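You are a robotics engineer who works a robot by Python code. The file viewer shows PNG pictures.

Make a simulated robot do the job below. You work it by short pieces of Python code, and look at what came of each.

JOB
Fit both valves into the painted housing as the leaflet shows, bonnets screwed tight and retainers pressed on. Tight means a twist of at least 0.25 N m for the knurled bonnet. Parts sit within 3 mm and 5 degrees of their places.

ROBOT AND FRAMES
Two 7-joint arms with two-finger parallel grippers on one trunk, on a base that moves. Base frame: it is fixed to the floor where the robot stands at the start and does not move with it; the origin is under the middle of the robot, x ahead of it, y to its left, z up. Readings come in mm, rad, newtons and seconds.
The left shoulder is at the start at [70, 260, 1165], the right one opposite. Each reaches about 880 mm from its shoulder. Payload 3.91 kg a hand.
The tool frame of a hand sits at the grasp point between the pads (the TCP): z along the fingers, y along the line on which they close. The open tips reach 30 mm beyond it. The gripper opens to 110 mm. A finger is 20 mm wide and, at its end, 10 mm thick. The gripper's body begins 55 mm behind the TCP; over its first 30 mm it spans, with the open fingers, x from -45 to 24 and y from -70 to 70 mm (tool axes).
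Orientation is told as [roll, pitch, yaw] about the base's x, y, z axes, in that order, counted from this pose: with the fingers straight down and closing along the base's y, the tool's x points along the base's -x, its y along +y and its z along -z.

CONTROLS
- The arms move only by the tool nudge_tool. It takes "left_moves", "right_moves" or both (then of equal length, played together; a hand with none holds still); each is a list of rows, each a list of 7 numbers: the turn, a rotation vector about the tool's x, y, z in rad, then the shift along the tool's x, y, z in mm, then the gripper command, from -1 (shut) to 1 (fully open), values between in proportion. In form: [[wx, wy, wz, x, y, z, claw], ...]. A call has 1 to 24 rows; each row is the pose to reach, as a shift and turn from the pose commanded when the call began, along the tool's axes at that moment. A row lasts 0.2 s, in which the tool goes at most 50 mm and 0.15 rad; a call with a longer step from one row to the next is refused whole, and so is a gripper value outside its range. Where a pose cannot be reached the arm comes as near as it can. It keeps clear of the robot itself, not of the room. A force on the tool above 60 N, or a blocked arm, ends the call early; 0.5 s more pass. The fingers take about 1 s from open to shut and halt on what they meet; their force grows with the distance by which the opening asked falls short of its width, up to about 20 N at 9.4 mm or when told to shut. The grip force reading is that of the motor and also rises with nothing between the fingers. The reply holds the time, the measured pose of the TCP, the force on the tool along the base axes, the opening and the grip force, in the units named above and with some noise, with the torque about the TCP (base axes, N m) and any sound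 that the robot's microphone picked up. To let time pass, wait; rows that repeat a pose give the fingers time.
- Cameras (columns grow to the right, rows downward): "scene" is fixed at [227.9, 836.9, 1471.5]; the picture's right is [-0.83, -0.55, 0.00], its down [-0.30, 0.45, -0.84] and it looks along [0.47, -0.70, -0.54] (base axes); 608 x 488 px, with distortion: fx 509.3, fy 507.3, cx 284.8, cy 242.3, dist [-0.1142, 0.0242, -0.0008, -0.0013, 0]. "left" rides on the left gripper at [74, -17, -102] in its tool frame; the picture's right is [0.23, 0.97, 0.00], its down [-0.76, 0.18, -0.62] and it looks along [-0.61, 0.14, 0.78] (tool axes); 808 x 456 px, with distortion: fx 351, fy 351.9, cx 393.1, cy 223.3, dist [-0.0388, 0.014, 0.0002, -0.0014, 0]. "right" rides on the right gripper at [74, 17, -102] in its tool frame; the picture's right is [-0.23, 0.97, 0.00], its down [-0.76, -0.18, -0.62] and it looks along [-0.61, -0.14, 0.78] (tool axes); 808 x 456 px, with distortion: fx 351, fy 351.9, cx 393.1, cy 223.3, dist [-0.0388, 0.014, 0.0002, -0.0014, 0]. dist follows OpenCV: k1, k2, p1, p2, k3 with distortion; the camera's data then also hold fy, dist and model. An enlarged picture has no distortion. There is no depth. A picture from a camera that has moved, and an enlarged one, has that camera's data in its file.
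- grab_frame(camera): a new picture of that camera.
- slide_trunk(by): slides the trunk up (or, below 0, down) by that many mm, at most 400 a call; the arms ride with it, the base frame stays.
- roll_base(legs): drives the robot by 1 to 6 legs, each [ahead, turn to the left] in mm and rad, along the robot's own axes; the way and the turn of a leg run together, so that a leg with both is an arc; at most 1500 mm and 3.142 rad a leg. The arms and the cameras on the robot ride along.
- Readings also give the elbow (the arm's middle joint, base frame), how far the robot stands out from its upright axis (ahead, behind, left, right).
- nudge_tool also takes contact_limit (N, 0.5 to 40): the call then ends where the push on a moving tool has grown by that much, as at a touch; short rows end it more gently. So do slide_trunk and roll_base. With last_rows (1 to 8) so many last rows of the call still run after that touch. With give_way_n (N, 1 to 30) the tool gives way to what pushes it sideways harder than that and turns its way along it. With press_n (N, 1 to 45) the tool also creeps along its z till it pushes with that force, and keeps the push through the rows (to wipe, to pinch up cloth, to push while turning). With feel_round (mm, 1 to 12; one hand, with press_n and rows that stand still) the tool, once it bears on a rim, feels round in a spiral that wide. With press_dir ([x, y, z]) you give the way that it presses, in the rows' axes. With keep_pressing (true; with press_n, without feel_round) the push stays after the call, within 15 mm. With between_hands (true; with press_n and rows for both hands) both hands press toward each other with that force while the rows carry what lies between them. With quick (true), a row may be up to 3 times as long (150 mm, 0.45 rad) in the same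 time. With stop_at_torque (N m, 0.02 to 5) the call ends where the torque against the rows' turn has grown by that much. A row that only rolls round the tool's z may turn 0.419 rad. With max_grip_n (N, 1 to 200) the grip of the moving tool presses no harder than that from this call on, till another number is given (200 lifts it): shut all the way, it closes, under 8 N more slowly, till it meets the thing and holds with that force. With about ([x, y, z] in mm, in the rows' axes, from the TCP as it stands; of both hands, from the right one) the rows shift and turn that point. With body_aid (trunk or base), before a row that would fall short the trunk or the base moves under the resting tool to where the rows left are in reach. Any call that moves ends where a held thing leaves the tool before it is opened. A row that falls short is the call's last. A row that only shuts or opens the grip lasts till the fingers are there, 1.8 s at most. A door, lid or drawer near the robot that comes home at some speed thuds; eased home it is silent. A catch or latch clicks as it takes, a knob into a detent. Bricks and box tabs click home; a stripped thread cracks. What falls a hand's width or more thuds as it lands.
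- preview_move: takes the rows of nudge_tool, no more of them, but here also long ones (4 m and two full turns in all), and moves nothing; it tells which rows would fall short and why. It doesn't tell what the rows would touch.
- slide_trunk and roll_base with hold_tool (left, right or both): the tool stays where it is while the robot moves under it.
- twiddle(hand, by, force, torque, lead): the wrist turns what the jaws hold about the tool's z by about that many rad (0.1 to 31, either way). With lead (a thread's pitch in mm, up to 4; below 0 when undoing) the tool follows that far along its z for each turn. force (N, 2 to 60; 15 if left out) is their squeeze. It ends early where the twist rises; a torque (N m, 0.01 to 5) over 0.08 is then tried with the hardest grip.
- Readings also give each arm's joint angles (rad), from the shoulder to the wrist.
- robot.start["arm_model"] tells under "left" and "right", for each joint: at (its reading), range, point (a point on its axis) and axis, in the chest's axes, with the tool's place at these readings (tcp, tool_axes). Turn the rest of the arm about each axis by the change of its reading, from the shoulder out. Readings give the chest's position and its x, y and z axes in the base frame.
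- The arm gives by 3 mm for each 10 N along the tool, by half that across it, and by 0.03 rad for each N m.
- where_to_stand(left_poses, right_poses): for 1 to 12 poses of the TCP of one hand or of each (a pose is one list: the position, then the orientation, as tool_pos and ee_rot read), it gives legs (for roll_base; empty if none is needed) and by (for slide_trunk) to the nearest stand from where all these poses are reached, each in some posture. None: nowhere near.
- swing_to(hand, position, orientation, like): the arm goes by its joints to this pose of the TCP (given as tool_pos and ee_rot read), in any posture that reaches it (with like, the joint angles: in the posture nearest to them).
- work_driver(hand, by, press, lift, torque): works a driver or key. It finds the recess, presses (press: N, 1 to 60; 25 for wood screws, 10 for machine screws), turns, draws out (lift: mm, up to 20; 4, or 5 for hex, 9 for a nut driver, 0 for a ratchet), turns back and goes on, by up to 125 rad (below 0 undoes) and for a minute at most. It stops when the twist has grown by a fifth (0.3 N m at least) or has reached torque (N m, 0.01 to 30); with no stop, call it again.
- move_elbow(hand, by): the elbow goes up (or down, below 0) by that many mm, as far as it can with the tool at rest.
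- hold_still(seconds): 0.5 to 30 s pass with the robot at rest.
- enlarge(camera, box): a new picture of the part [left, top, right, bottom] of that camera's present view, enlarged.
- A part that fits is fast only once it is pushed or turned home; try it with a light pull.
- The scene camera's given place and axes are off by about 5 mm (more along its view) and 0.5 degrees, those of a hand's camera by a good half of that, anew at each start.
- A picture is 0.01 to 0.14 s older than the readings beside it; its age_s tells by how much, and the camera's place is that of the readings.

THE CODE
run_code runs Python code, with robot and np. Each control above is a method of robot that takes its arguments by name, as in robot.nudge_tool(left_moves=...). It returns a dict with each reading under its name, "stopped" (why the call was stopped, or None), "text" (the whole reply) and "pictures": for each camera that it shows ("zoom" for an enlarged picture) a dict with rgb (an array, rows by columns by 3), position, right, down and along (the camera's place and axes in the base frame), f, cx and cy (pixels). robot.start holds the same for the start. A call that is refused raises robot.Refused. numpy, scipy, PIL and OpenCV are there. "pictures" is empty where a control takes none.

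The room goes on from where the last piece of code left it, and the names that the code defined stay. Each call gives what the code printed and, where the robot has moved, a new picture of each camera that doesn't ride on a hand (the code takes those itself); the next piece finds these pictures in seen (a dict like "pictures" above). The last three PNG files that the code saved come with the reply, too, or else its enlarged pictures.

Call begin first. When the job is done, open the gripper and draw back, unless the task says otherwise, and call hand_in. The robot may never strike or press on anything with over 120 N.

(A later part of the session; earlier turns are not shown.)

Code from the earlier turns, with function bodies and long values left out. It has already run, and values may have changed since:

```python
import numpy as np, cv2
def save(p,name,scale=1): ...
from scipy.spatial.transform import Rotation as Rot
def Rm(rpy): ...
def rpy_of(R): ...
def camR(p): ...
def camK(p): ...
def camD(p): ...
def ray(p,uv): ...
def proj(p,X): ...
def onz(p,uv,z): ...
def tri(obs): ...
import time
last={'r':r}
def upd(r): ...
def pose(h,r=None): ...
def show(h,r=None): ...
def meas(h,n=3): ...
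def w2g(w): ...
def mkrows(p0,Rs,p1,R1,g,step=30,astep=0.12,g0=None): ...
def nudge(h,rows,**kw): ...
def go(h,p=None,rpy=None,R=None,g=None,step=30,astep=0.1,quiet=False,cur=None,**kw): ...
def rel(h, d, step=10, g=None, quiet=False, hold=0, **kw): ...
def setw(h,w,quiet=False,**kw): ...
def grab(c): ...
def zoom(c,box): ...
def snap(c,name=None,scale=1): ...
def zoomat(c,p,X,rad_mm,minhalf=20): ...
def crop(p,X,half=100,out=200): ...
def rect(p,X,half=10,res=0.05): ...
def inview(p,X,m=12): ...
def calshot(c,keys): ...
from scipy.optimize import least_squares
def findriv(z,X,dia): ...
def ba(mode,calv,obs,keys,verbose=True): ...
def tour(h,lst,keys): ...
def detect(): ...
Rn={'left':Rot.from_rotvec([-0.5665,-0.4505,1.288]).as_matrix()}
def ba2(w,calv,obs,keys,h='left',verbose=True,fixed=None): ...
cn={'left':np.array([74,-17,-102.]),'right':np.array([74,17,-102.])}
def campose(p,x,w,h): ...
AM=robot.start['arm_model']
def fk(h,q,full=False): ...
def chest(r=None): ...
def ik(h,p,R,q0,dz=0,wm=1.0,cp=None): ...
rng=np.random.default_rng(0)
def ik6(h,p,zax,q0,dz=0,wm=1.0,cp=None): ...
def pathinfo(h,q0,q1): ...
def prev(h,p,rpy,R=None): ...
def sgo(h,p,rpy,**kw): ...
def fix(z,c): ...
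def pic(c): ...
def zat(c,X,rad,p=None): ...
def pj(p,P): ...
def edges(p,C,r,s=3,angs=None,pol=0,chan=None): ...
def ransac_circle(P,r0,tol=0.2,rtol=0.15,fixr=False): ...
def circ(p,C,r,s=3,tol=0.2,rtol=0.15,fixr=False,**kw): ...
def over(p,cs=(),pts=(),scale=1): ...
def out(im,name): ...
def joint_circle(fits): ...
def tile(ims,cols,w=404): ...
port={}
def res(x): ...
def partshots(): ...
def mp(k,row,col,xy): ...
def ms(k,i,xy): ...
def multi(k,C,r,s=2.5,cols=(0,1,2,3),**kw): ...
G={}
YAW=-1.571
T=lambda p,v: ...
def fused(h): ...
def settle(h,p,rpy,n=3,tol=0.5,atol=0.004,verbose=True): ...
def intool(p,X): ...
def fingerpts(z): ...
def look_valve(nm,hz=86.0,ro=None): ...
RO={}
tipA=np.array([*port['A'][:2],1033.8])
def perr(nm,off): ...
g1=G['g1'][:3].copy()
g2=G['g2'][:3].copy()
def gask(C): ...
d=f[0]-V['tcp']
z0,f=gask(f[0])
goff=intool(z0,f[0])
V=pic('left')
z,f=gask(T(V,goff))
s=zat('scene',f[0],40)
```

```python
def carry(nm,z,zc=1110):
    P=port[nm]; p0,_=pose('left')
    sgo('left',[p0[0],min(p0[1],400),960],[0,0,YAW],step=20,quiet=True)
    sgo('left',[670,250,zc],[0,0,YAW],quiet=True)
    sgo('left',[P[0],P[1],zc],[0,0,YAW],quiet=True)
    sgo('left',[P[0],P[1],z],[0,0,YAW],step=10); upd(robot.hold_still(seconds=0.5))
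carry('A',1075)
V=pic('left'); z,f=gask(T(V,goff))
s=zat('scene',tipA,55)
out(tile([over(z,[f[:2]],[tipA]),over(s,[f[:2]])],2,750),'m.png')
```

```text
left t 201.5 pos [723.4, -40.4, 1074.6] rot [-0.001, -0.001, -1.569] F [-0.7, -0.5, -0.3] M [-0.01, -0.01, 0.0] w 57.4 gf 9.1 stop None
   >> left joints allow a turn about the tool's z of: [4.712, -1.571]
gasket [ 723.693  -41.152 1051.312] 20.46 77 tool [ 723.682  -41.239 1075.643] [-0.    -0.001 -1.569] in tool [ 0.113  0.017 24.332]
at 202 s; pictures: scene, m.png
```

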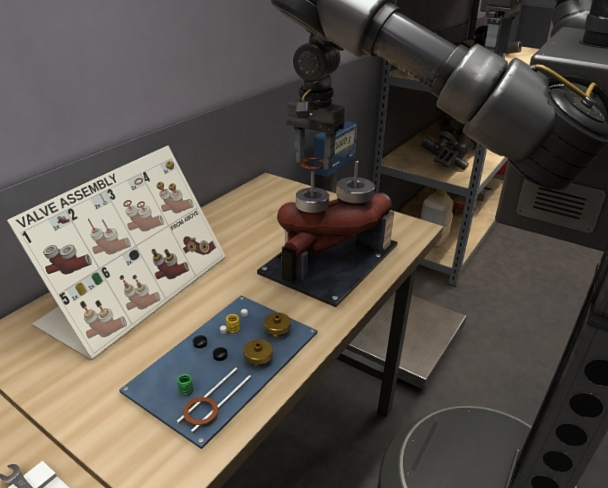

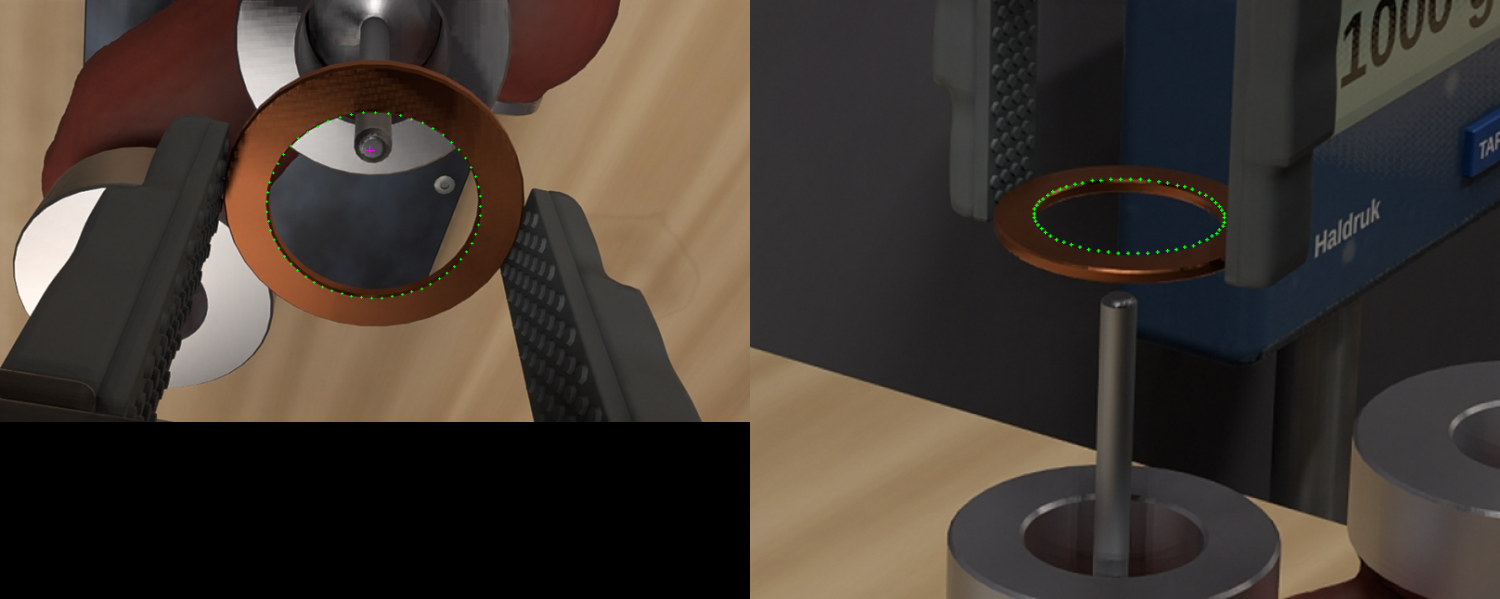

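```python
goff=np.array([0.15,0,24.4])
P=port['A']; sgo('left',[P[0],P[1],1013],[0,0,YAW],step=8,contact_limit=5)
def servo(nm,off,n=4,tol=0.45,dz=0):
    for i in range(n+1):
        upd(robot.hold_still(seconds=0.5)); d,z,fp=perr(nm,off)
        if np.hypot(*d[:2])<tol or i==n: break
        rel('left',[d[0]*0.7,d[1]*0.7,dz],step=2,hold=2,quiet=True)
    return d,z,fp
d,z,fp=servo('A',goff)
s=zat('scene',P+[0,0,10],45)
out(tile([over(z,[fp[:2]]),over(s)],2,750),'m.png')
```

```text
left t 204.8 pos [722.2, -37.1, 1013.2] rot [0.001, -0.001, -1.577] F [0.8, 0.0, -0.7] M [0.0, -0.01, -0.04] w 57.4 gf 9.8 stop None
   >> left joints allow a turn about the tool's z of: [4.712, -1.571]
port-part [  0.462  -0.018 -11.951] r 35.72 62
port-part [ -0.365  -0.473 -11.805] r 35.78 68
port-part [  0.084   0.507 -10.862] r 35.47 68
port-part [  0.259  -0.336 -11.638] r 35.58 66
at 209 s; pictures: scene, m.png
```

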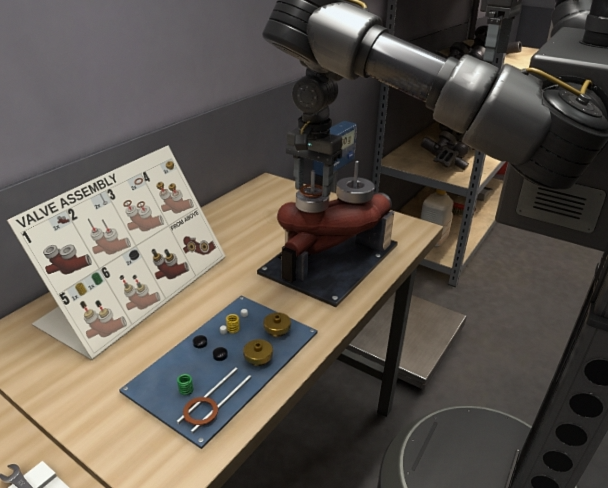

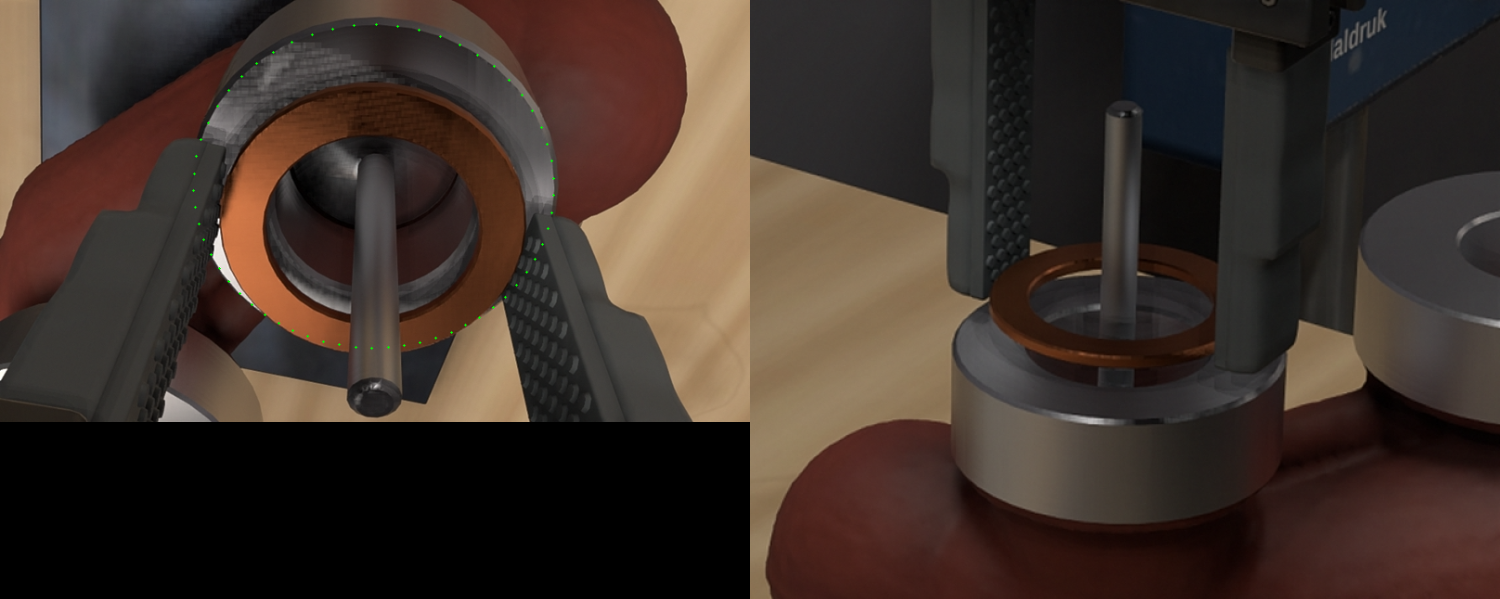

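```python
r=rel('left',[0,0,-10],step=0.7,contact_limit=3)
d,z,fp=perr('A',goff); s=zat('scene',P+[0,0,10],45)
out(tile([over(z,[fp[:2]]),over(s)],2,750),'m.png')
```

```text
left t 212.2 pos [721.6, -35.7, 1006.1] rot [0.001, 0.0, -1.577] F [0.3, -1.1, 0.4] M [0.0, -0.01, -0.01] w 57.4 gf 9.3 stop stopped in row 14 (left hand): the force on the tool changed by as much as was asked; the commanded pose now lies on the row's line, as far along as the tool got
   >> left joints allow a turn about the tool's z of: [4.712, -1.571] | stopped in row 14 (left hand): the force on the tool changed by as much as was asked; the commanded pose now lies on the row's line, as far along as the tool got
port-part [ 0.287 -0.518 -4.981] r 35.56 76
at 212 s; pictures: scene, m.png
```

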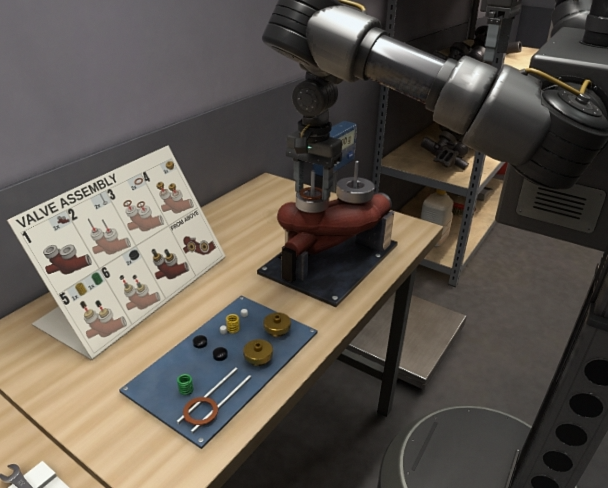

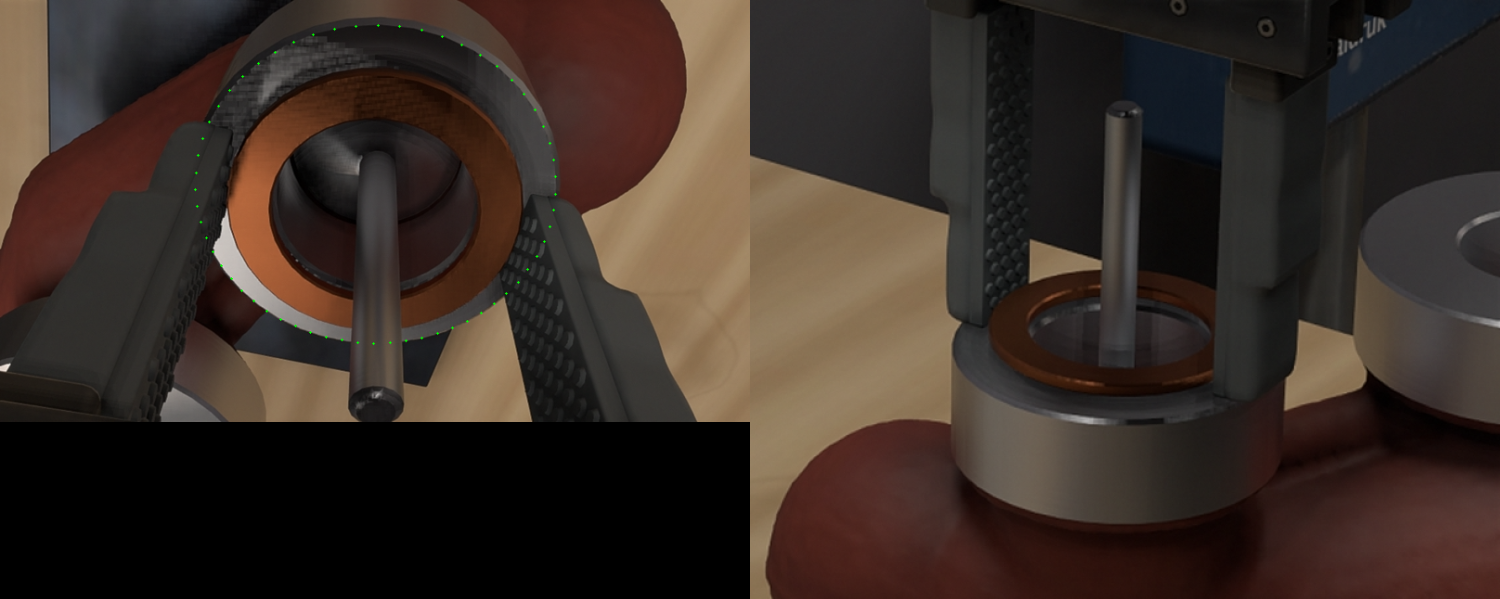

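```python
setw('left',70)
rel('left',[0,0,25],step=5,quiet=True); upd(robot.hold_still(seconds=0.5))
def gcheck(nm):
    V=pic('left'); z=zat('left',port[nm],RO[nm]+6,V); fp=circ(z,port[nm],RO[nm],s=2.5,tol=0.12); fg=circ(z,fp[0]+[0,0,3.2],28.5,s=2.5,tol=0.12); fi=circ(z,fp[0]+[0,0,3.2],20.6,s=2,tol=0.12)
    print('gasket-port',fg[0]-fp[0],fi[0]-fp[0],fp[1],fg[1],fi[1]); s=zat('scene',port[nm]+[0,0,10],45)
    out(tile([over(z,[fp[:2],fg[:2],fi[:2]]),over(s)],2,750),'m.png')
gcheck('A')
```

```text
left t 213.0 pos [721.8, -35.8, 1006.1] rot [0.001, 0.0, -1.577] F [0.2, 0.6, -0.1] M [0.03, -0.03, -0.01] w 70.5 gf 0.0 stop None
   >> left joints allow a turn about the tool's z of: [4.712, -1.571]
gasket-port [-0.311  0.934  3.2  ] [-0.255  0.717  3.2  ] 35.52875753530342 28.443397373642366 20.43808506488655
at 215 s; pictures: scene, m.png
```

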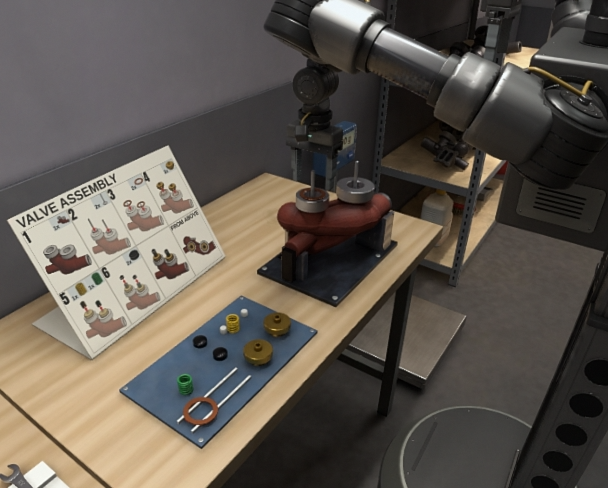

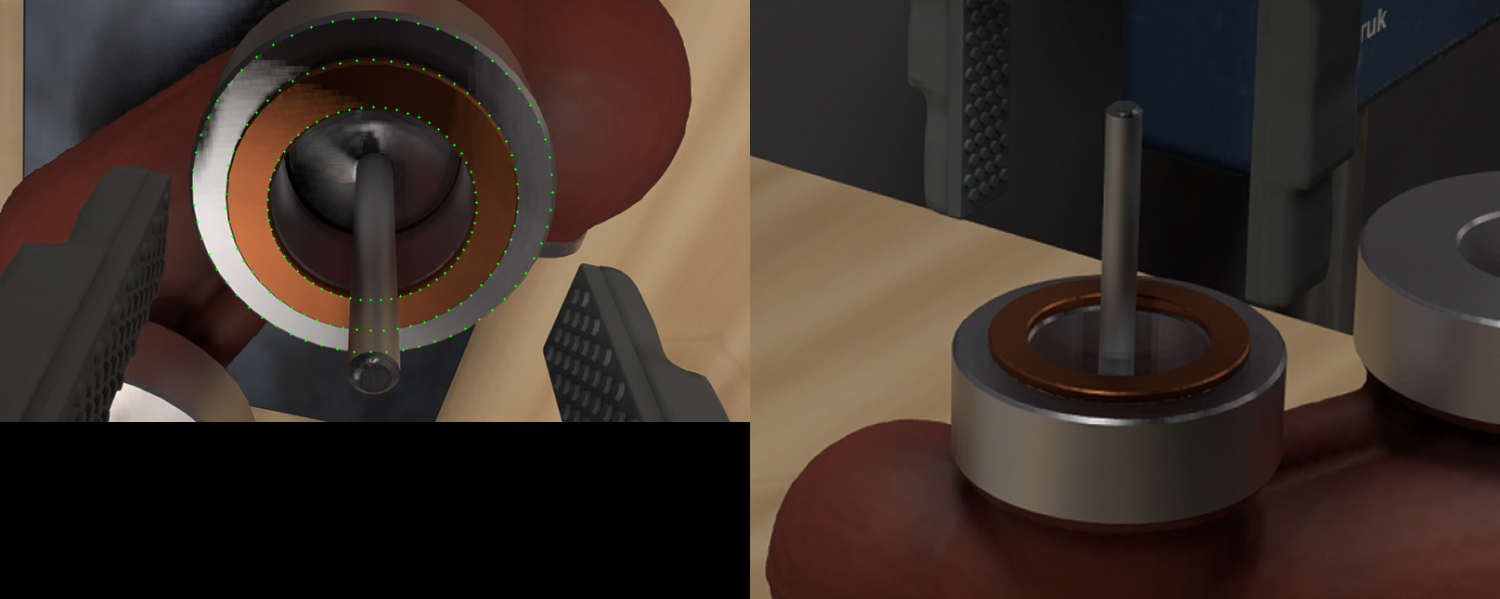

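```python
def leave(w,zc=1100):
    p0,_=pose('left')
    sgo('left',[p0[0],p0[1],zc],[0,0,YAW],step=15,quiet=True)
    sgo('left',[670,250,zc],[0,0,YAW],quiet=True,g=w2g(w))
leave(68)
sgo('left',[g1[0],g1[1],920],[0,0,YAW],quiet=True)
sgo('left',[g1[0],g1[1],860],[0,0,YAW],step=15); settle('left',[g1[0],g1[1],860],[0,0,YAW],n=1)
z,f=gask(g1); s=zat('scene',g1+[0,0,10],50)
out(tile([over(z,[f[:2]],fingerpts(z)),over(s,[f[:2]],fingerpts(z))],2,750),'m.png')
```

```text
left t 222.4 pos [645.4, 442.5, 860.5] rot [-0.001, 0.002, -1.569] F [0.9, 0.1, 0.5] M [-0.04, 0.0, 0.02] w 67.9 gf 0.0 stop None
   >> left joints allow a turn about the tool's z of: [3.491, -2.618]
settled [645.562 443.984 859.928] [-0.001  0.002 -1.57 ] iters 1
gasket [646.01  444.358 798.75 ] 20.64 113 tool [645.562 443.984 859.928] [-0.001  0.002 -1.57 ] in tool [ 0.243  0.519 61.178]
at 224 s; pictures: scene, m.png
```

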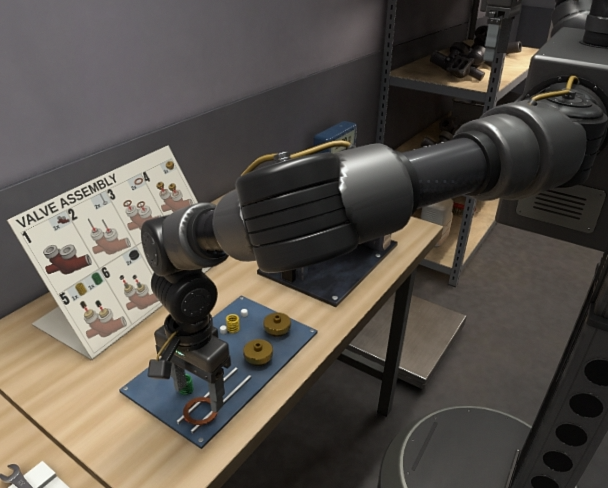

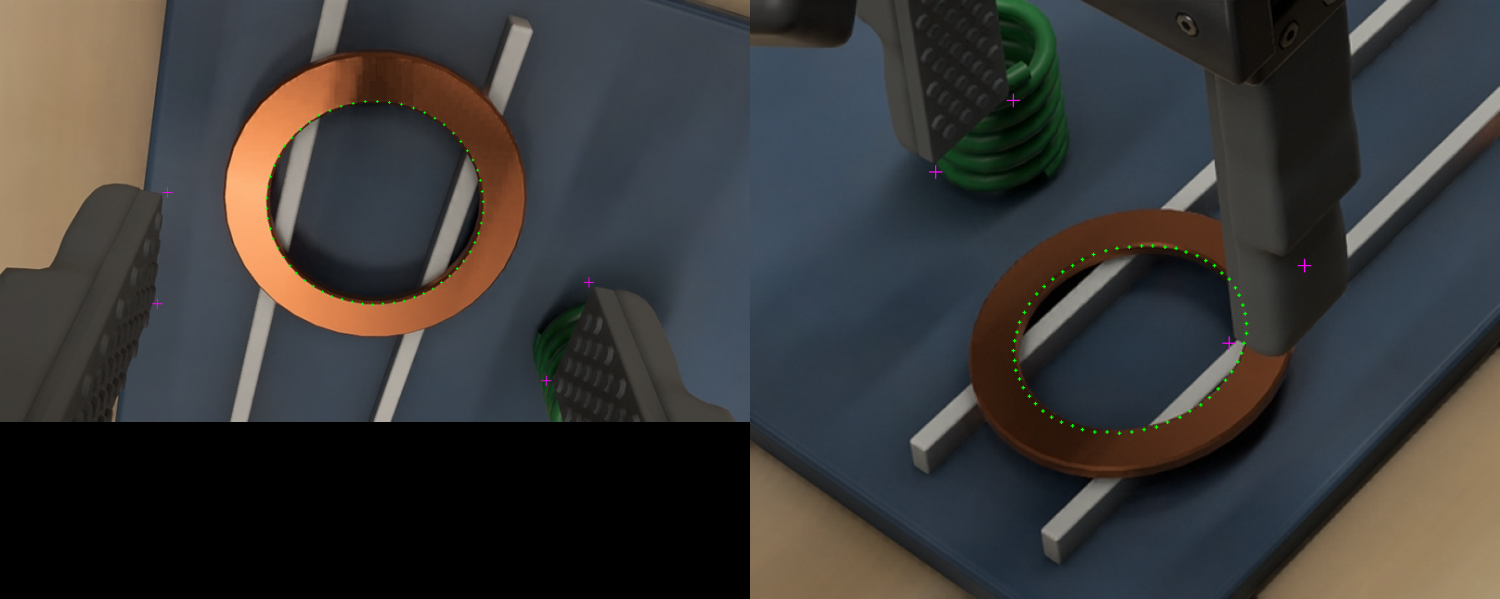

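```python
V=pic('left'); d=f[0]-V['tcp']
r=rel('left',[d[0],d[1]-0.5,823.6-V['tcp'][2]],step=5,contact_limit=3,hold=1)
z,f=gask(f[0]); o=intool(z,f[0])
assert not r['stopped'] and np.hypot(*o[:2])<2.5
if abs(o[2]-24.8)>0.8 or np.hypot(*o[:2])>1:
    d=f[0]-z['tcp']; rel('left',[d[0]*.7,d[1]*.7,24.8-o[2]],step=2,hold=1,quiet=True); z,f=gask(f[0])
setw('left',62,quiet=True); setw('left',40,max_grip_n=10)
z0,f=gask(f[0]); goff=intool(z0,f[0])
rel('left',[0,0,15],step=4)
V=pic('left'); z,f=gask(T(V,goff)); s=zat('scene',f[0],40)
out(tile([over(z,[f[:2]]),over(s,[f[:2]])],2,750),'m.png')
```

```text
left t 225.9 pos [646.3, 442.7, 822.4] rot [-0.001, 0.002, -1.571] F [-0.9, -0.1, 0.4] M [-0.01, 0.01, 0.0] w 67.9 gf 0.0 stop None
   >> left joints allow a turn about the tool's z of: [3.491, -2.793]
gasket [645.25  443.746 798.75 ] 20.61 81 tool [646.196 442.549 822.222] [-0.001  0.002 -1.57 ] in tool [ 1.147 -0.918 23.475]
gasket [644.689 444.467 798.75 ] 20.45 91 tool [644.723 443.589 822.099] [ 0.     0.002 -1.569] in tool [ 0.834 -0.033 23.351]
left t 227.6 pos [643.8, 444.3, 822.3] rot [0.003, -0.009, -1.569] F [-0.7, -0.8, 1.2] M [0.01, -0.03, 0.02] w 57.4 gf 9.4 stop None
   >> left joints allow a turn about the tool's z of: [3.491, -2.793]
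gasket [644.478 444.406 798.75 ] 20.56 93 tool [644.401 443.932 822.769] [ 0.004 -0.008 -1.569] in tool [ 0.66  -0.011 24.015]
left t 228.8 pos [646.0, 444.2, 838.1] rot [0.003, -0.009, -1.569] F [0.4, -0.1, -0.8] M [-0.01, 0.04, 0.01] w 57.4 gf 8.3 stop None
   >> left joints allow a turn about the tool's z of: [3.491, -2.793]
gasket [646.038 444.417 814.177] 20.54 86 tool [645.974 443.986 838.196] [ 0.004 -0.008 -1.569] in tool [ 0.614 -0.021 24.015]
at 229 s; pictures: scene, m.png
```

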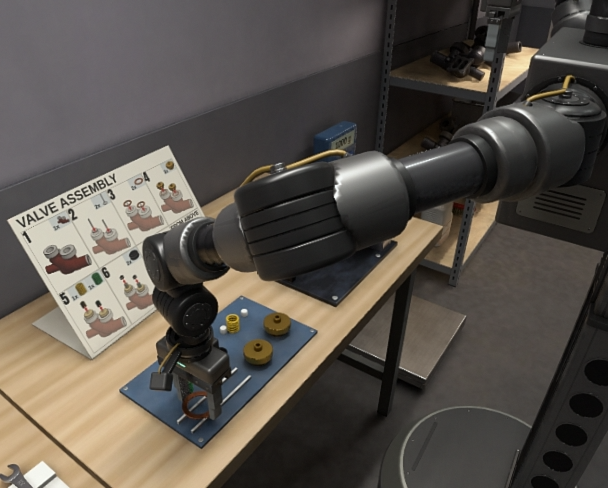

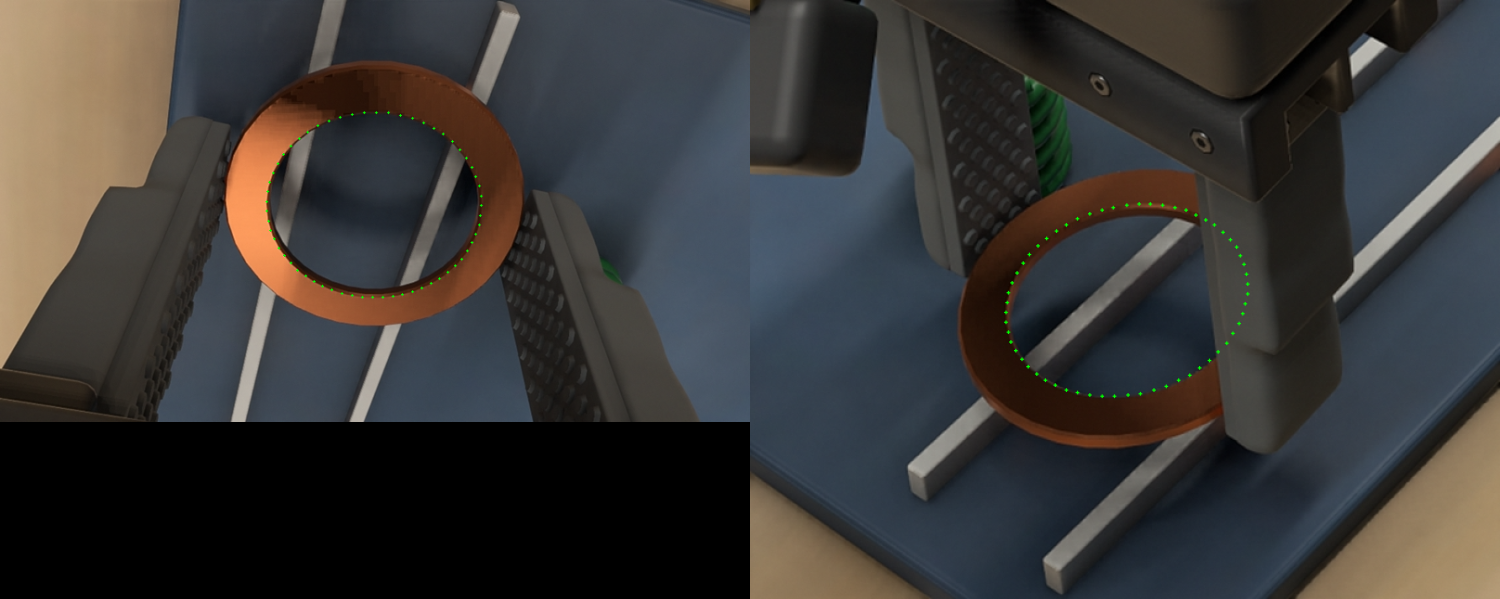

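```python
goff=np.array([0.65,0,24.1])
carry('B',1075)
V=pic('left'); z,f=gask(T(V,goff))
assert len(f[2])>50 and np.hypot(*(f[0]-port['B'])[:2])<7
P=port['B']; sgo('left',[P[0],P[1],1012],[0,0,YAW],step=8,contact_limit=5)
d,z,fp=servo('B',goff)
r=rel('left',[0,0,-9],step=0.7,contact_limit=3)
d,z,fp=perr('B',goff); s=zat('scene',P+[0,0,10],50)
out(tile([over(z,[fp[:2]]),over(s)],2,750),'m.png')
```

```text
left t 237.1 pos [666.5, -133.6, 1073.5] rot [0.001, -0.005, -1.571] F [0.4, -0.7, 0.0] M [-0.01, -0.01, 0.04] w 57.4 gf 8.9 stop None
   >> left joints allow a turn about the tool's z of: [4.363, -1.222]
gasket [ 666.701 -132.434 1049.146] 19.49 70 tool [ 666.938 -134.054 1073.248] [ 0.001 -0.005 -1.57 ] in tool [ 1.736 -0.257 24.095]
left t 240.6 pos [665.9, -134.3, 1013.0] rot [0.008, 0.0, -1.571] F [0.2, -0.2, -0.3] M [-0.01, -0.02, -0.04] w 57.4 gf 8.5 stop None
   >> left joints allow a turn about the tool's z of: [4.014, -1.222]
port-part [ -0.566   0.152 -12.164] r 41.56 73
port-part [ -0.532   0.155 -12.193] r 41.6 75
port-part [ -0.177  -0.501 -11.794] r 41.45 70
port-part [ -0.344  -0.25  -11.355] r 41.38 76
left t 247.6 pos [666.3, -134.6, 1005.5] rot [0.006, -0.001, -1.571] F [-0.4, -0.2, 0.6] M [-0.03, 0.04, -0.02] w 57.4 gf 8.9 stop stopped in row 12 (left hand): the force on the tool changed by as much as was asked; the commanded pose now lies on the row's line, as far along as the tool got
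   >> left joints allow a turn about the tool's z of: [4.189, -1.222] | stopped in row 12 (left hand): the force on the tool changed by as much as was asked; the commanded pose now lies on the row's line, as far along as the tool got
port-part [-0.462 -0.585 -5.364] r 41.37 69
at 248 s; pictures: scene, m.png
```

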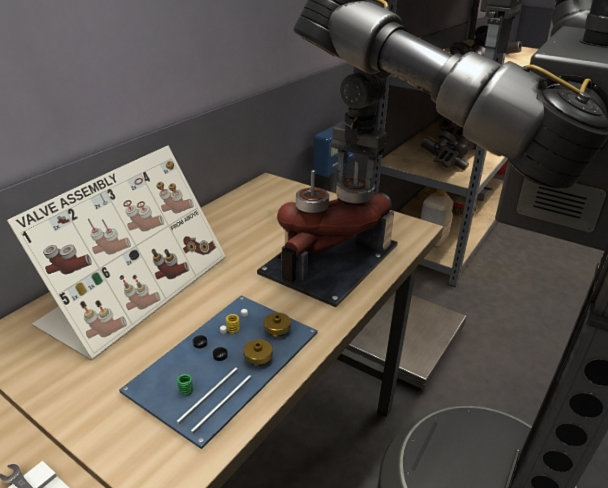

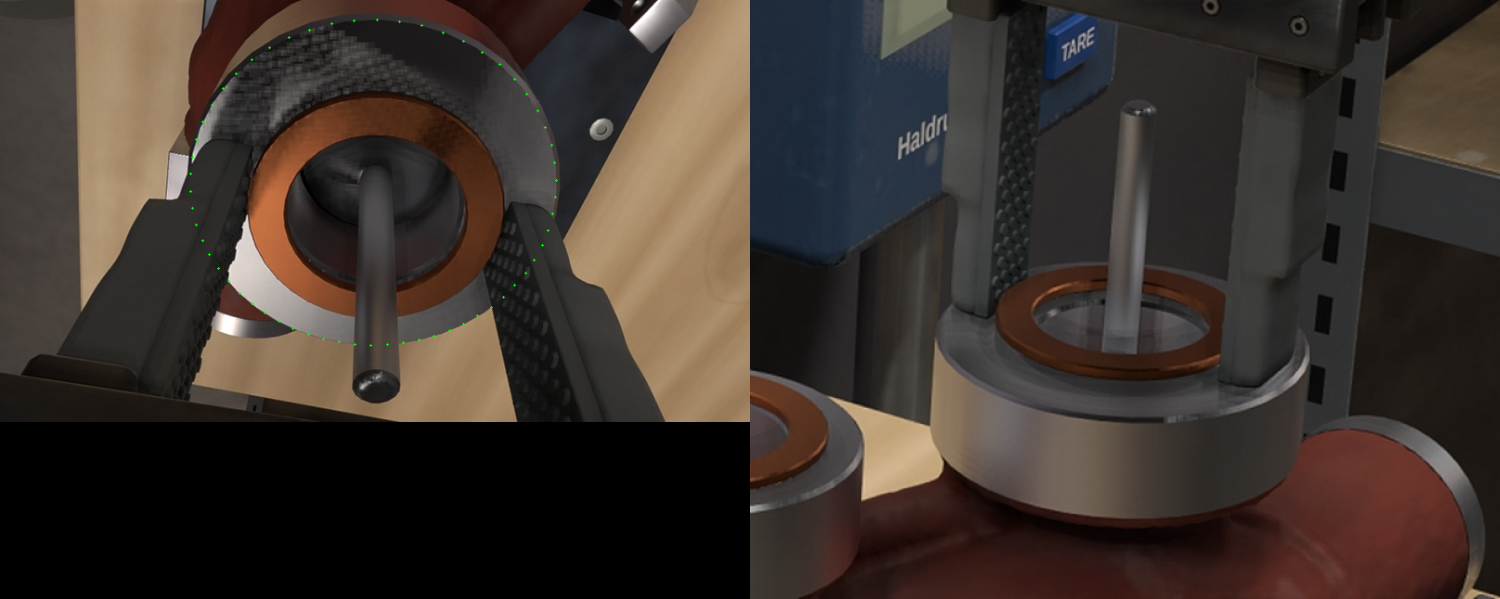

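```python
rel('left',[-0.3,-0.5,0.3],step=1,hold=2,quiet=True); d,z,fp=perr('B',goff)
setw('left',70)
rel('left',[0,0,25],step=5,quiet=True); upd(robot.hold_still(seconds=0.5))
gcheck('B')
```

```text
port-part [ 0.166 -0.303 -5.735] r 41.64 71
left t 249.0 pos [665.0, -135.1, 1007.1] rot [0.006, 0.002, -1.572] F [1.5, 0.2, 0.8] M [0.0, 0.05, -0.01] w 70.3 gf 0.2 stop None
   >> left joints allow a turn about the tool's z of: [4.189, -1.222]
gasket-port [-0.071  0.47   3.2  ] [-0.009  0.249  3.2  ] 41.654521764407924 28.579152864536717 20.51654650805314
at 251 s; pictures: scene, m.png
```

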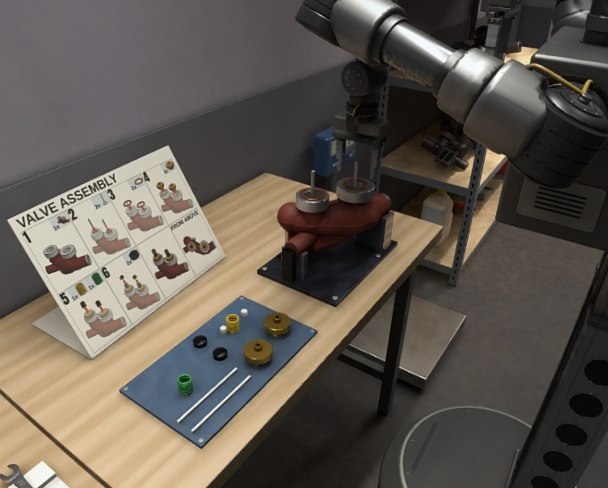

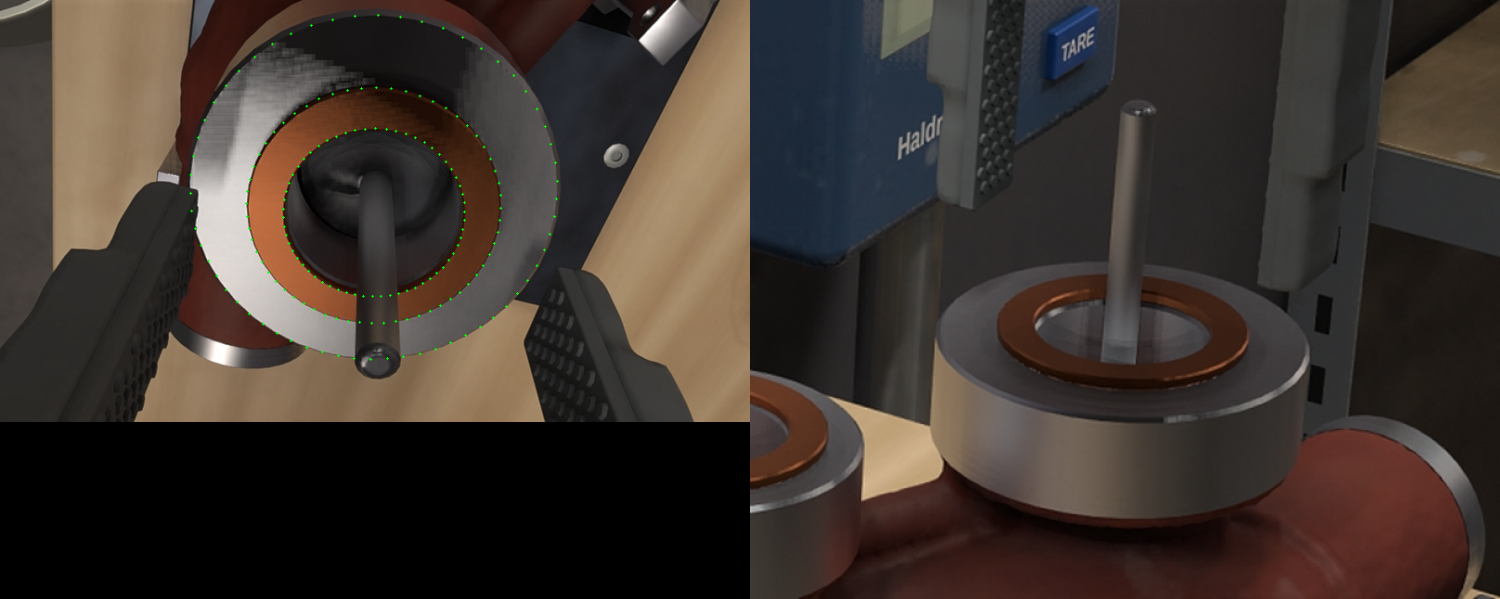

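```python
leave(70)
r=last['r']; print(r['right_tool_pos'],r['right_joint angles'],r['chest position'],r['right_elbow'])
pr=grab('right'); tp,tR=pose('right'); Rn['right']=np.array([[-0.227,0.974,0],[-0.762,-0.178,-0.623],[-0.607,-0.141,0.782]]).T
U,_,Vt=np.linalg.svd(Rn['right']); Rn['right']=U@Vt; print(tR.T@camR(pr)-Rn['right'])
tgt=np.array([694,-86,1015.]); qr=np.array(r['right_joint angles']); c,A=chest()
cands=[];t0=time.time()
while time.time()-t0<45:
    cp=np.array([rng.uniform(380,470),rng.uniform(-230,-120),rng.uniform(1010,1070)])
    dv=tgt-cp; dist=np.linalg.norm(dv); dv/=dist
    u,v=rng.uniform(150,660),rng.uniform(80,150)
    dt=Rn['right']@np.array([(u-393)/351,(v-223)/351,1]); dt/=np.linalg.norm(dt)
    Rb=Rot.align_vectors([dv],[dt])[0].as_matrix(); Rt=Rot.from_rotvec(dv*rng.uniform(-np.pi,np.pi)).as_matrix()@Rb
    tcp=cp-Rt@cn['right']; tip=tcp+30*Rt[:,2]
    if min(np.hypot(*(tip-port[k])[:2]) for k in 'AB')<165 or tip[1]>-90: continue
    q,e,mg=ik('right',tcp,Rt,qr,wm=2)
    if e<1 and mg.min()>0.15:
        pts=[c+A@x for x in fk('right',q,True)[2]]; cands.append((np.abs(q-qr).max(),cp,tcp,Rt,q,pts[3],pts[5],(u,v)))
cands.sort(key=lambda t:t[0]); print(len(cands))
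for cd in cands[:8]: print(round(cd[0],2),'cam',cd[1].round(),'tcp',cd[2].round(),'rpy',rpy_of(cd[3]),'q',cd[4],'el',cd[5].round(),'wr',cd[6].round(),np.round(cd[7]))
```

```text
[451.2, -329.7, 1289.3] [2.599, 0.695, -1.422, 2.505, -1.213, 1.091, -2.608] [196.1, -120.5, 1255.7] [426.5, -595.4, 1525.7]
[[ 0.002  0.    -0.001]
 [ 0.     0.001  0.002]
 [-0.001 -0.001 -0.001]]
0
at 256 s; pictures: scene
```

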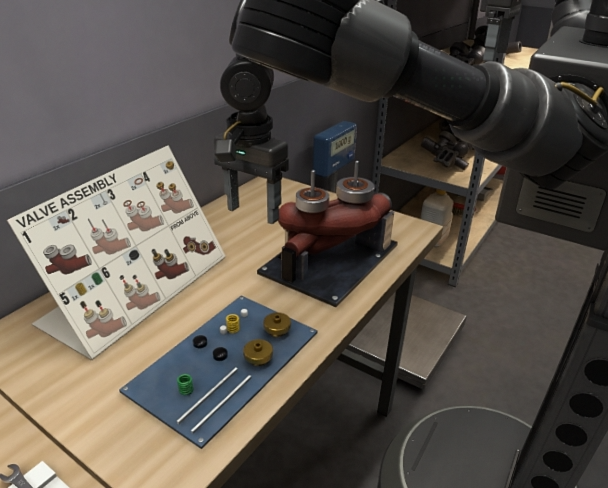

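```python
def fkv(h,Q):
    m=AM[h]; N=len(Q); Rr=np.tile(np.eye(3),(N,1,1)); t=np.zeros((N,3)); pts=[]
    for i in range(7):
        a=np.array(m['axis'][i]);a=a/np.linalg.norm(a);p=np.array(m['point'][i]); pts.append(Rr@p+t)
        Ri=Rot.from_rotvec(np.outer(Q[:,i]-m['at'][i],a)).as_matrix(); ti=p-Ri@p
        t=np.einsum('nij,nj->ni',Rr,ti)+t; Rr=Rr@Ri
    return Rr@np.array(m['tcp'])+t,Rr@np.array(m['tool_axes']).T,pts
lo,hi=np.array(AM['right']['range']).T; res_=[]
for it in range(12):
    Q=rng.uniform(lo+0.15,hi-0.15,(200000,7)); P_,R_,pts=fkv('right',Q)
    P_=P_@A.T+c; R_=A@R_; el=pts[3]@A.T+c; wr=pts[5]@A.T+c
    cp=P_+R_@cn['right']; dv=tgt-cp; dist=np.linalg.norm(dv,axis=1)
    dc=np.einsum('nji,nj->ni',R_@Rn['right'],dv); u=393+351*dc[:,0]/dc[:,2]; v=223+351*dc[:,1]/dc[:,2]
    tip=P_+30*R_[:,:,2]; az=np.degrees(np.arctan2(dv[:,1],dv[:,0])); elv=np.degrees(np.arcsin(-dv[:,2]/dist))
    ok=(dc[:,2]>0)&(u>120)&(u<690)&(v>70)&(v<170)&(dist<450)&(elv>0)&(elv<14)&(tip[:,1]<-100)&(np.hypot(*(tip-port['B'])[:,:2].T)>170)&(tip[:,2]>900)&(wr[:,2]>900)&(el[:,2]>900)&(wr[:,1]<-180)
    for i in np.where(ok)[0]: res_.append((az[i],elv[i],dist[i],cp[i],P_[i],R_[i],Q[i],el[i],wr[i],(u[i],v[i])))
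print(len(res_))
res_.sort(key=lambda t:np.abs(t[6]-qr).sum())
for cd in res_[:10]+[t for t in res_ if t[0]<40][:12]: print('az',round(cd[0]),'elv',round(cd[1]),'d',round(cd[2]),'cam',cd[3].round(),'tcp',cd[4].round(),'rpy',rpy_of(cd[5]).round(2),'q',cd[6].round(2),'el',cd[7].round(),'wr',cd[8].round(),np.round(cd[9]))
```

```text
215
az 118 elv 6 d 440 cam [ 903. -471. 1059.] tcp [ 820. -384. 1016.] rpy [-1.15  0.24 -2.97] q [ 1.38  0.63 -1.47  0.78 -1.3   1.06 -1.67] el [ 590. -574. 1198.] wr [ 833. -558. 1091.] [288. 137.]
az 118 elv 6 d 415 cam [ 886. -451. 1062.] tcp [ 859. -360.  977.] rpy [-0.96  1.23 -2.68] q [ 1.26  0.44 -1.42  0.37 -1.25  1.26 -2.79] el [ 610. -509. 1152.] wr [ 838. -545. 1013.] [167.  76.]
az 117 elv 7 d 441 cam [ 891. -477. 1069.] tcp [ 871. -369. 1004.] rpy [-1.56  1.25  2.97] q [ 1.22  0.46 -1.3   0.37 -1.17  1.36 -2.68] el [ 604. -518. 1143.] wr [ 837. -556. 1005.] [212. 156.]
az 117 elv 11 d 434 cam [ 890. -464. 1098.] tcp [ 811. -393. 1029.] rpy [-1.03  0.51 -2.75] q [ 1.51  0.75 -1.75  1.07 -0.86  1.11 -1.59] el [ 567. -614. 1231.] wr [ 828. -562. 1114.] [251.  76.]
az 87 elv 8 d 374 cam [ 673. -456. 1064.] tcp [ 631. -346. 1017.] rpy [-2.9   1.33  2.  ] q [ 0.57  0.94 -0.84  1.64 -0.66  1.18 -2.42] el [ 419. -671. 1063.] wr [ 665. -528.  973.] [524.  81.]
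az 120 elv 7 d 419 cam [ 901. -447. 1068.] tcp [ 850. -360.  991.] rpy [-1.15  1.07 -2.73] q [ 1.32  0.49 -1.66  0.54 -0.96  1.43 -2.36] el [ 608. -526. 1167.] wr [ 856. -546. 1028.] [234.  79.]
az 106 elv 2 d 376 cam [ 798. -447. 1029.] tcp [ 707. -359. 1033.] rpy [-2.45  0.85  2.79] q [ 1.    0.68 -1.35  1.06 -0.86  1.83 -2.23] el [ 538. -593. 1092.] wr [ 768. -510.  936.] [573. 114.]
az 110 elv 0 d 376 cam [ 825. -439. 1016.] tcp [ 810. -319.  975.] rpy [-2.76  1.27  1.89] q [ 0.92  0.52 -0.97  0.75 -1.01  1.31 -2.79] el [ 552. -543. 1061.] wr [ 794. -501.  923.] [271. 130.]
az 110 elv 9 d 405 cam [ 828. -463. 1076.] tcp [ 758. -361. 1050.] rpy [-2.06  0.98  2.9 ] q [ 1.    0.76 -1.13  1.12 -0.78  1.44 -2.01] el [ 525. -617. 1107.] wr [ 789. -542. 1000.] [450. 134.]
az 116 elv 2 d 421 cam [ 876. -465. 1028.] tcp [ 871. -353.  968.] rpy [-1.75  1.26  2.67] q [ 0.93  0.57 -0.89  0.78 -0.84  1.   -2.4 ] el [ 548. -561. 1073.] wr [ 814. -534.  958.] [158. 166.]
az 32 elv 1 d 407 cam [ 349. -302. 1023.] tcp [ 474. -278. 1028.] rpy [ 2.27  0.57 -0.58] q [ 0.03  0.81 -1.6   2.32  1.08  0.6   2.33] el [ 279. -631.  971.] wr [ 339. -363.  925.] [265. 160.]
az 12 elv 2 d 429 cam [ 275. -176. 1033.] tcp [ 396. -150. 1001.] rpy [ 2.1   0.86 -0.69] q [-0.39  0.42 -1.44  2.27  0.79  0.45  2.08] el [ 138. -507.  923.] wr [ 235. -230.  939.] [423. 141.]
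az 8 elv 0 d 362 cam [ 336. -137. 1016.] tcp [ 456. -140.  975.] rpy [ 1.78  0.65 -1.06] q [-0.45  0.28 -1.19  2.25  0.69  0.19  1.82] el [ 119. -457.  915.] wr [ 282. -210.  943.] [425.  79.]
az 16 elv 0 d 440 cam [ 271. -205. 1019.] tcp [ 364. -131.  974.] rpy [ 2.13  1.05 -0.26] q [ 0.08  0.5  -2.04  2.26  1.1   0.32  2.43] el [ 283. -537.  910.] wr [ 238. -264.  924.] [574. 121.]
at 256 s; pictures: none, as the robot has not moved
```

```python
def camik(cp,q0,uv=(400,130),wq=3):
    dv=tgt-cp; dv=dv/np.linalg.norm(dv)
    dt=Rn['right']@np.array([(uv[0]-393)/351,(uv[1]-223)/351,1]); dt/=np.linalg.norm(dt); mid=(lo+hi)/2; hr=(hi-lo)/2
    def res(q):
        P,R=fk('right',q); P=c+A@P; R=A@R
        return np.concatenate([(P+R@cn['right']-cp)*0.3,100*(R@dt-dv),wq*((q-mid)/hr)**3])
    s=least_squares(res,q0,bounds=(lo,hi)); P,R,pts=fk('right',s.x,True)
    return s.x,c+A@P,A@R,c+A@P+A@R@cn['right'],c+A@pts[3],c+A@pts[5],s.fun
for cp in ([360,-160,1040],[380,-170,1040],[390,-200,1035],[340,-150,1045]):
    q,P_,R_,cp_,el,wr,fu=camik(np.array(cp,float),np.array([-0.45,0.28,-1.19,2.25,0.69,0.19,1.82]))
    print(q.round(2),'tcp',P_.round(),rpy_of(R_).round(2),'cam',cp_.round(),'el',el.round(),'wr',wr.round(),fu[:6].round(1))
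qg,Pg,Rg,*_=camik(np.array([380,-170,1040.]),np.array([-0.45,0.28,-1.19,2.25,0.69,0.19,1.82]))
qmid=qg.copy(); qmid[1]=0.9; qmid[0]=0.3; qmid[2]=-1.0; qmid[3]=2.2
for qa,qb in((qr,qg),(qr,qmid),(qmid,qg)):
    print('path')
    for t in np.linspace(0,1,7):
        P_,R_,pts=fk('right',qa+(qb-qa)*t,True); print('   ',(c+A@P_).round(),(c+A@pts[5]).round(),(c+A@pts[3]).round())
save(grab('right'),'r.png')
```

```text
[-0.32  0.29 -1.23  2.26  0.73  0.24  2.15] tcp [ 481. -142. 1004.] [ 2.07  0.89 -0.78] cam [ 360. -160. 1040.] el [ 163. -462.  900.] wr [ 313. -211.  946.] [ 0.   0.  -0.1 -0.  -0.   0. ]
[-0.27  0.33 -1.19  2.27  0.69  0.16  2.2 ] tcp [ 500. -147. 1003.] [ 2.04  0.87 -0.75] cam [ 380. -170. 1040.] el [ 184. -476.  898.] wr [ 335. -225.  948.] [ 0.   0.  -0.1 -0.  -0.   0. ]
[-0.2   0.47 -1.17  2.3   0.62  0.13  2.28] tcp [ 508. -167. 1001.] [ 2.01  0.81 -0.68] cam [ 390. -200. 1035.] el [ 211. -525.  910.] wr [ 355. -264.  945.] [ 0.   0.  -0.1  0.  -0.   0. ]
[-0.37  0.25 -1.27  2.25  0.76  0.3   2.11] tcp [ 461. -136. 1007.] [ 2.09  0.93 -0.81] cam [ 340. -150. 1045.] el [ 142. -446.  904.] wr [ 289. -195.  951.] [ 0.   0.  -0.1 -0.  -0.   0. ]
path
    [ 451. -331. 1288.] [ 450. -331. 1478.] [ 427. -597. 1524.]
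    [ 439. -250. 1224.] [ 519. -292. 1391.] [ 543. -577. 1429.]
    [ 403. -176. 1202.] [ 549. -260. 1291.] [ 603. -556. 1287.]
    [ 396. -122. 1218.] [ 545. -237. 1191.] [ 590. -536. 1127.]
    [ 441.  -97. 1219.] [ 510. -224. 1095.] [ 502. -516.  989.]
    [ 503. -107. 1149.] [ 441. -220. 1009.] [ 356. -496.  905.]
    [ 500. -147. 1003.] [ 335. -225.  948.] [ 184. -476.  898.]
path
    [ 451. -331. 1288.] [ 450. -331. 1478.] [ 427. -597. 1524.]
    [ 451. -258. 1256.] [ 509. -319. 1426.] [ 509. -607. 1443.]
    [ 452. -198. 1259.] [ 556. -317. 1366.] [ 553. -617. 1340.]
    [ 485. -169. 1279.] [ 590. -327. 1294.] [ 556. -628. 1232.]
    [ 556. -180. 1277.] [ 607. -349. 1208.] [ 519. -638. 1133.]
    [ 636. -235. 1223.] [ 596. -383. 1111.] [ 451. -649. 1059.]
    [ 678. -327. 1113.] [ 548. -426. 1016.] [ 363. -659. 1016.]
path
    [ 678. -327. 1113.] [ 548. -426. 1016.] [ 363. -659. 1016.]
    [ 653. -295. 1076.] [ 517. -391.  985.] [ 344. -633.  983.]
    [ 624. -262. 1046.] [ 482. -356.  961.] [ 320. -605.  954.]
    [ 593. -231. 1024.] [ 445. -322.  946.] [ 290. -575.  931.]
    [ 560. -201. 1010.] [ 407. -288.  939.] [ 257. -544.  913.]
    [ 529. -173. 1003.] [ 370. -256.  939.] [ 221. -511.  902.]
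    [ 500. -147. 1003.] [ 335. -225.  948.] [ 184. -476.  898.]
at 256 s; pictures: r.png
```

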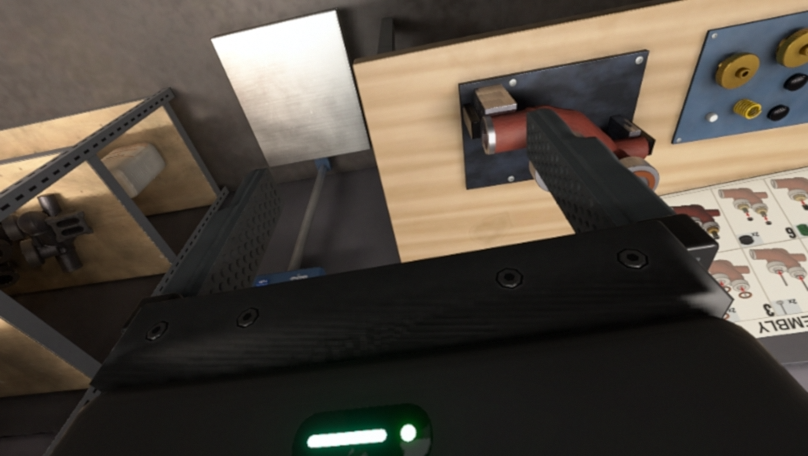

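```python
qg,Pg,Rg,*_=camik(np.array([360,-160,1040.]),np.array([-0.45,0.28,-1.19,2.25,0.69,0.19,1.82]))
for t in (0.35,0.7,1.0):
    q=qr+(qg-qr)*t; P_,R_=fk('right',q)
    try:
        r=upd(robot.swing_to(hand='right',position=[float(v) for v in c+A@P_],orientation=[float(v) for v in rpy_of(A@R_)],like=[float(v) for v in q])); show('right'); print(r['right_joint angles'],q)
        if r['stopped']: break
    except robot.Refused as ex: print('refused',t,ex); break
upd(robot.hold_still(seconds=0.5)); save(grab('right'),'r.png',1.3)
```

```text
refused 0.35 it found no way there; nothing moved
at 256 s; pictures: scene, r.png
```

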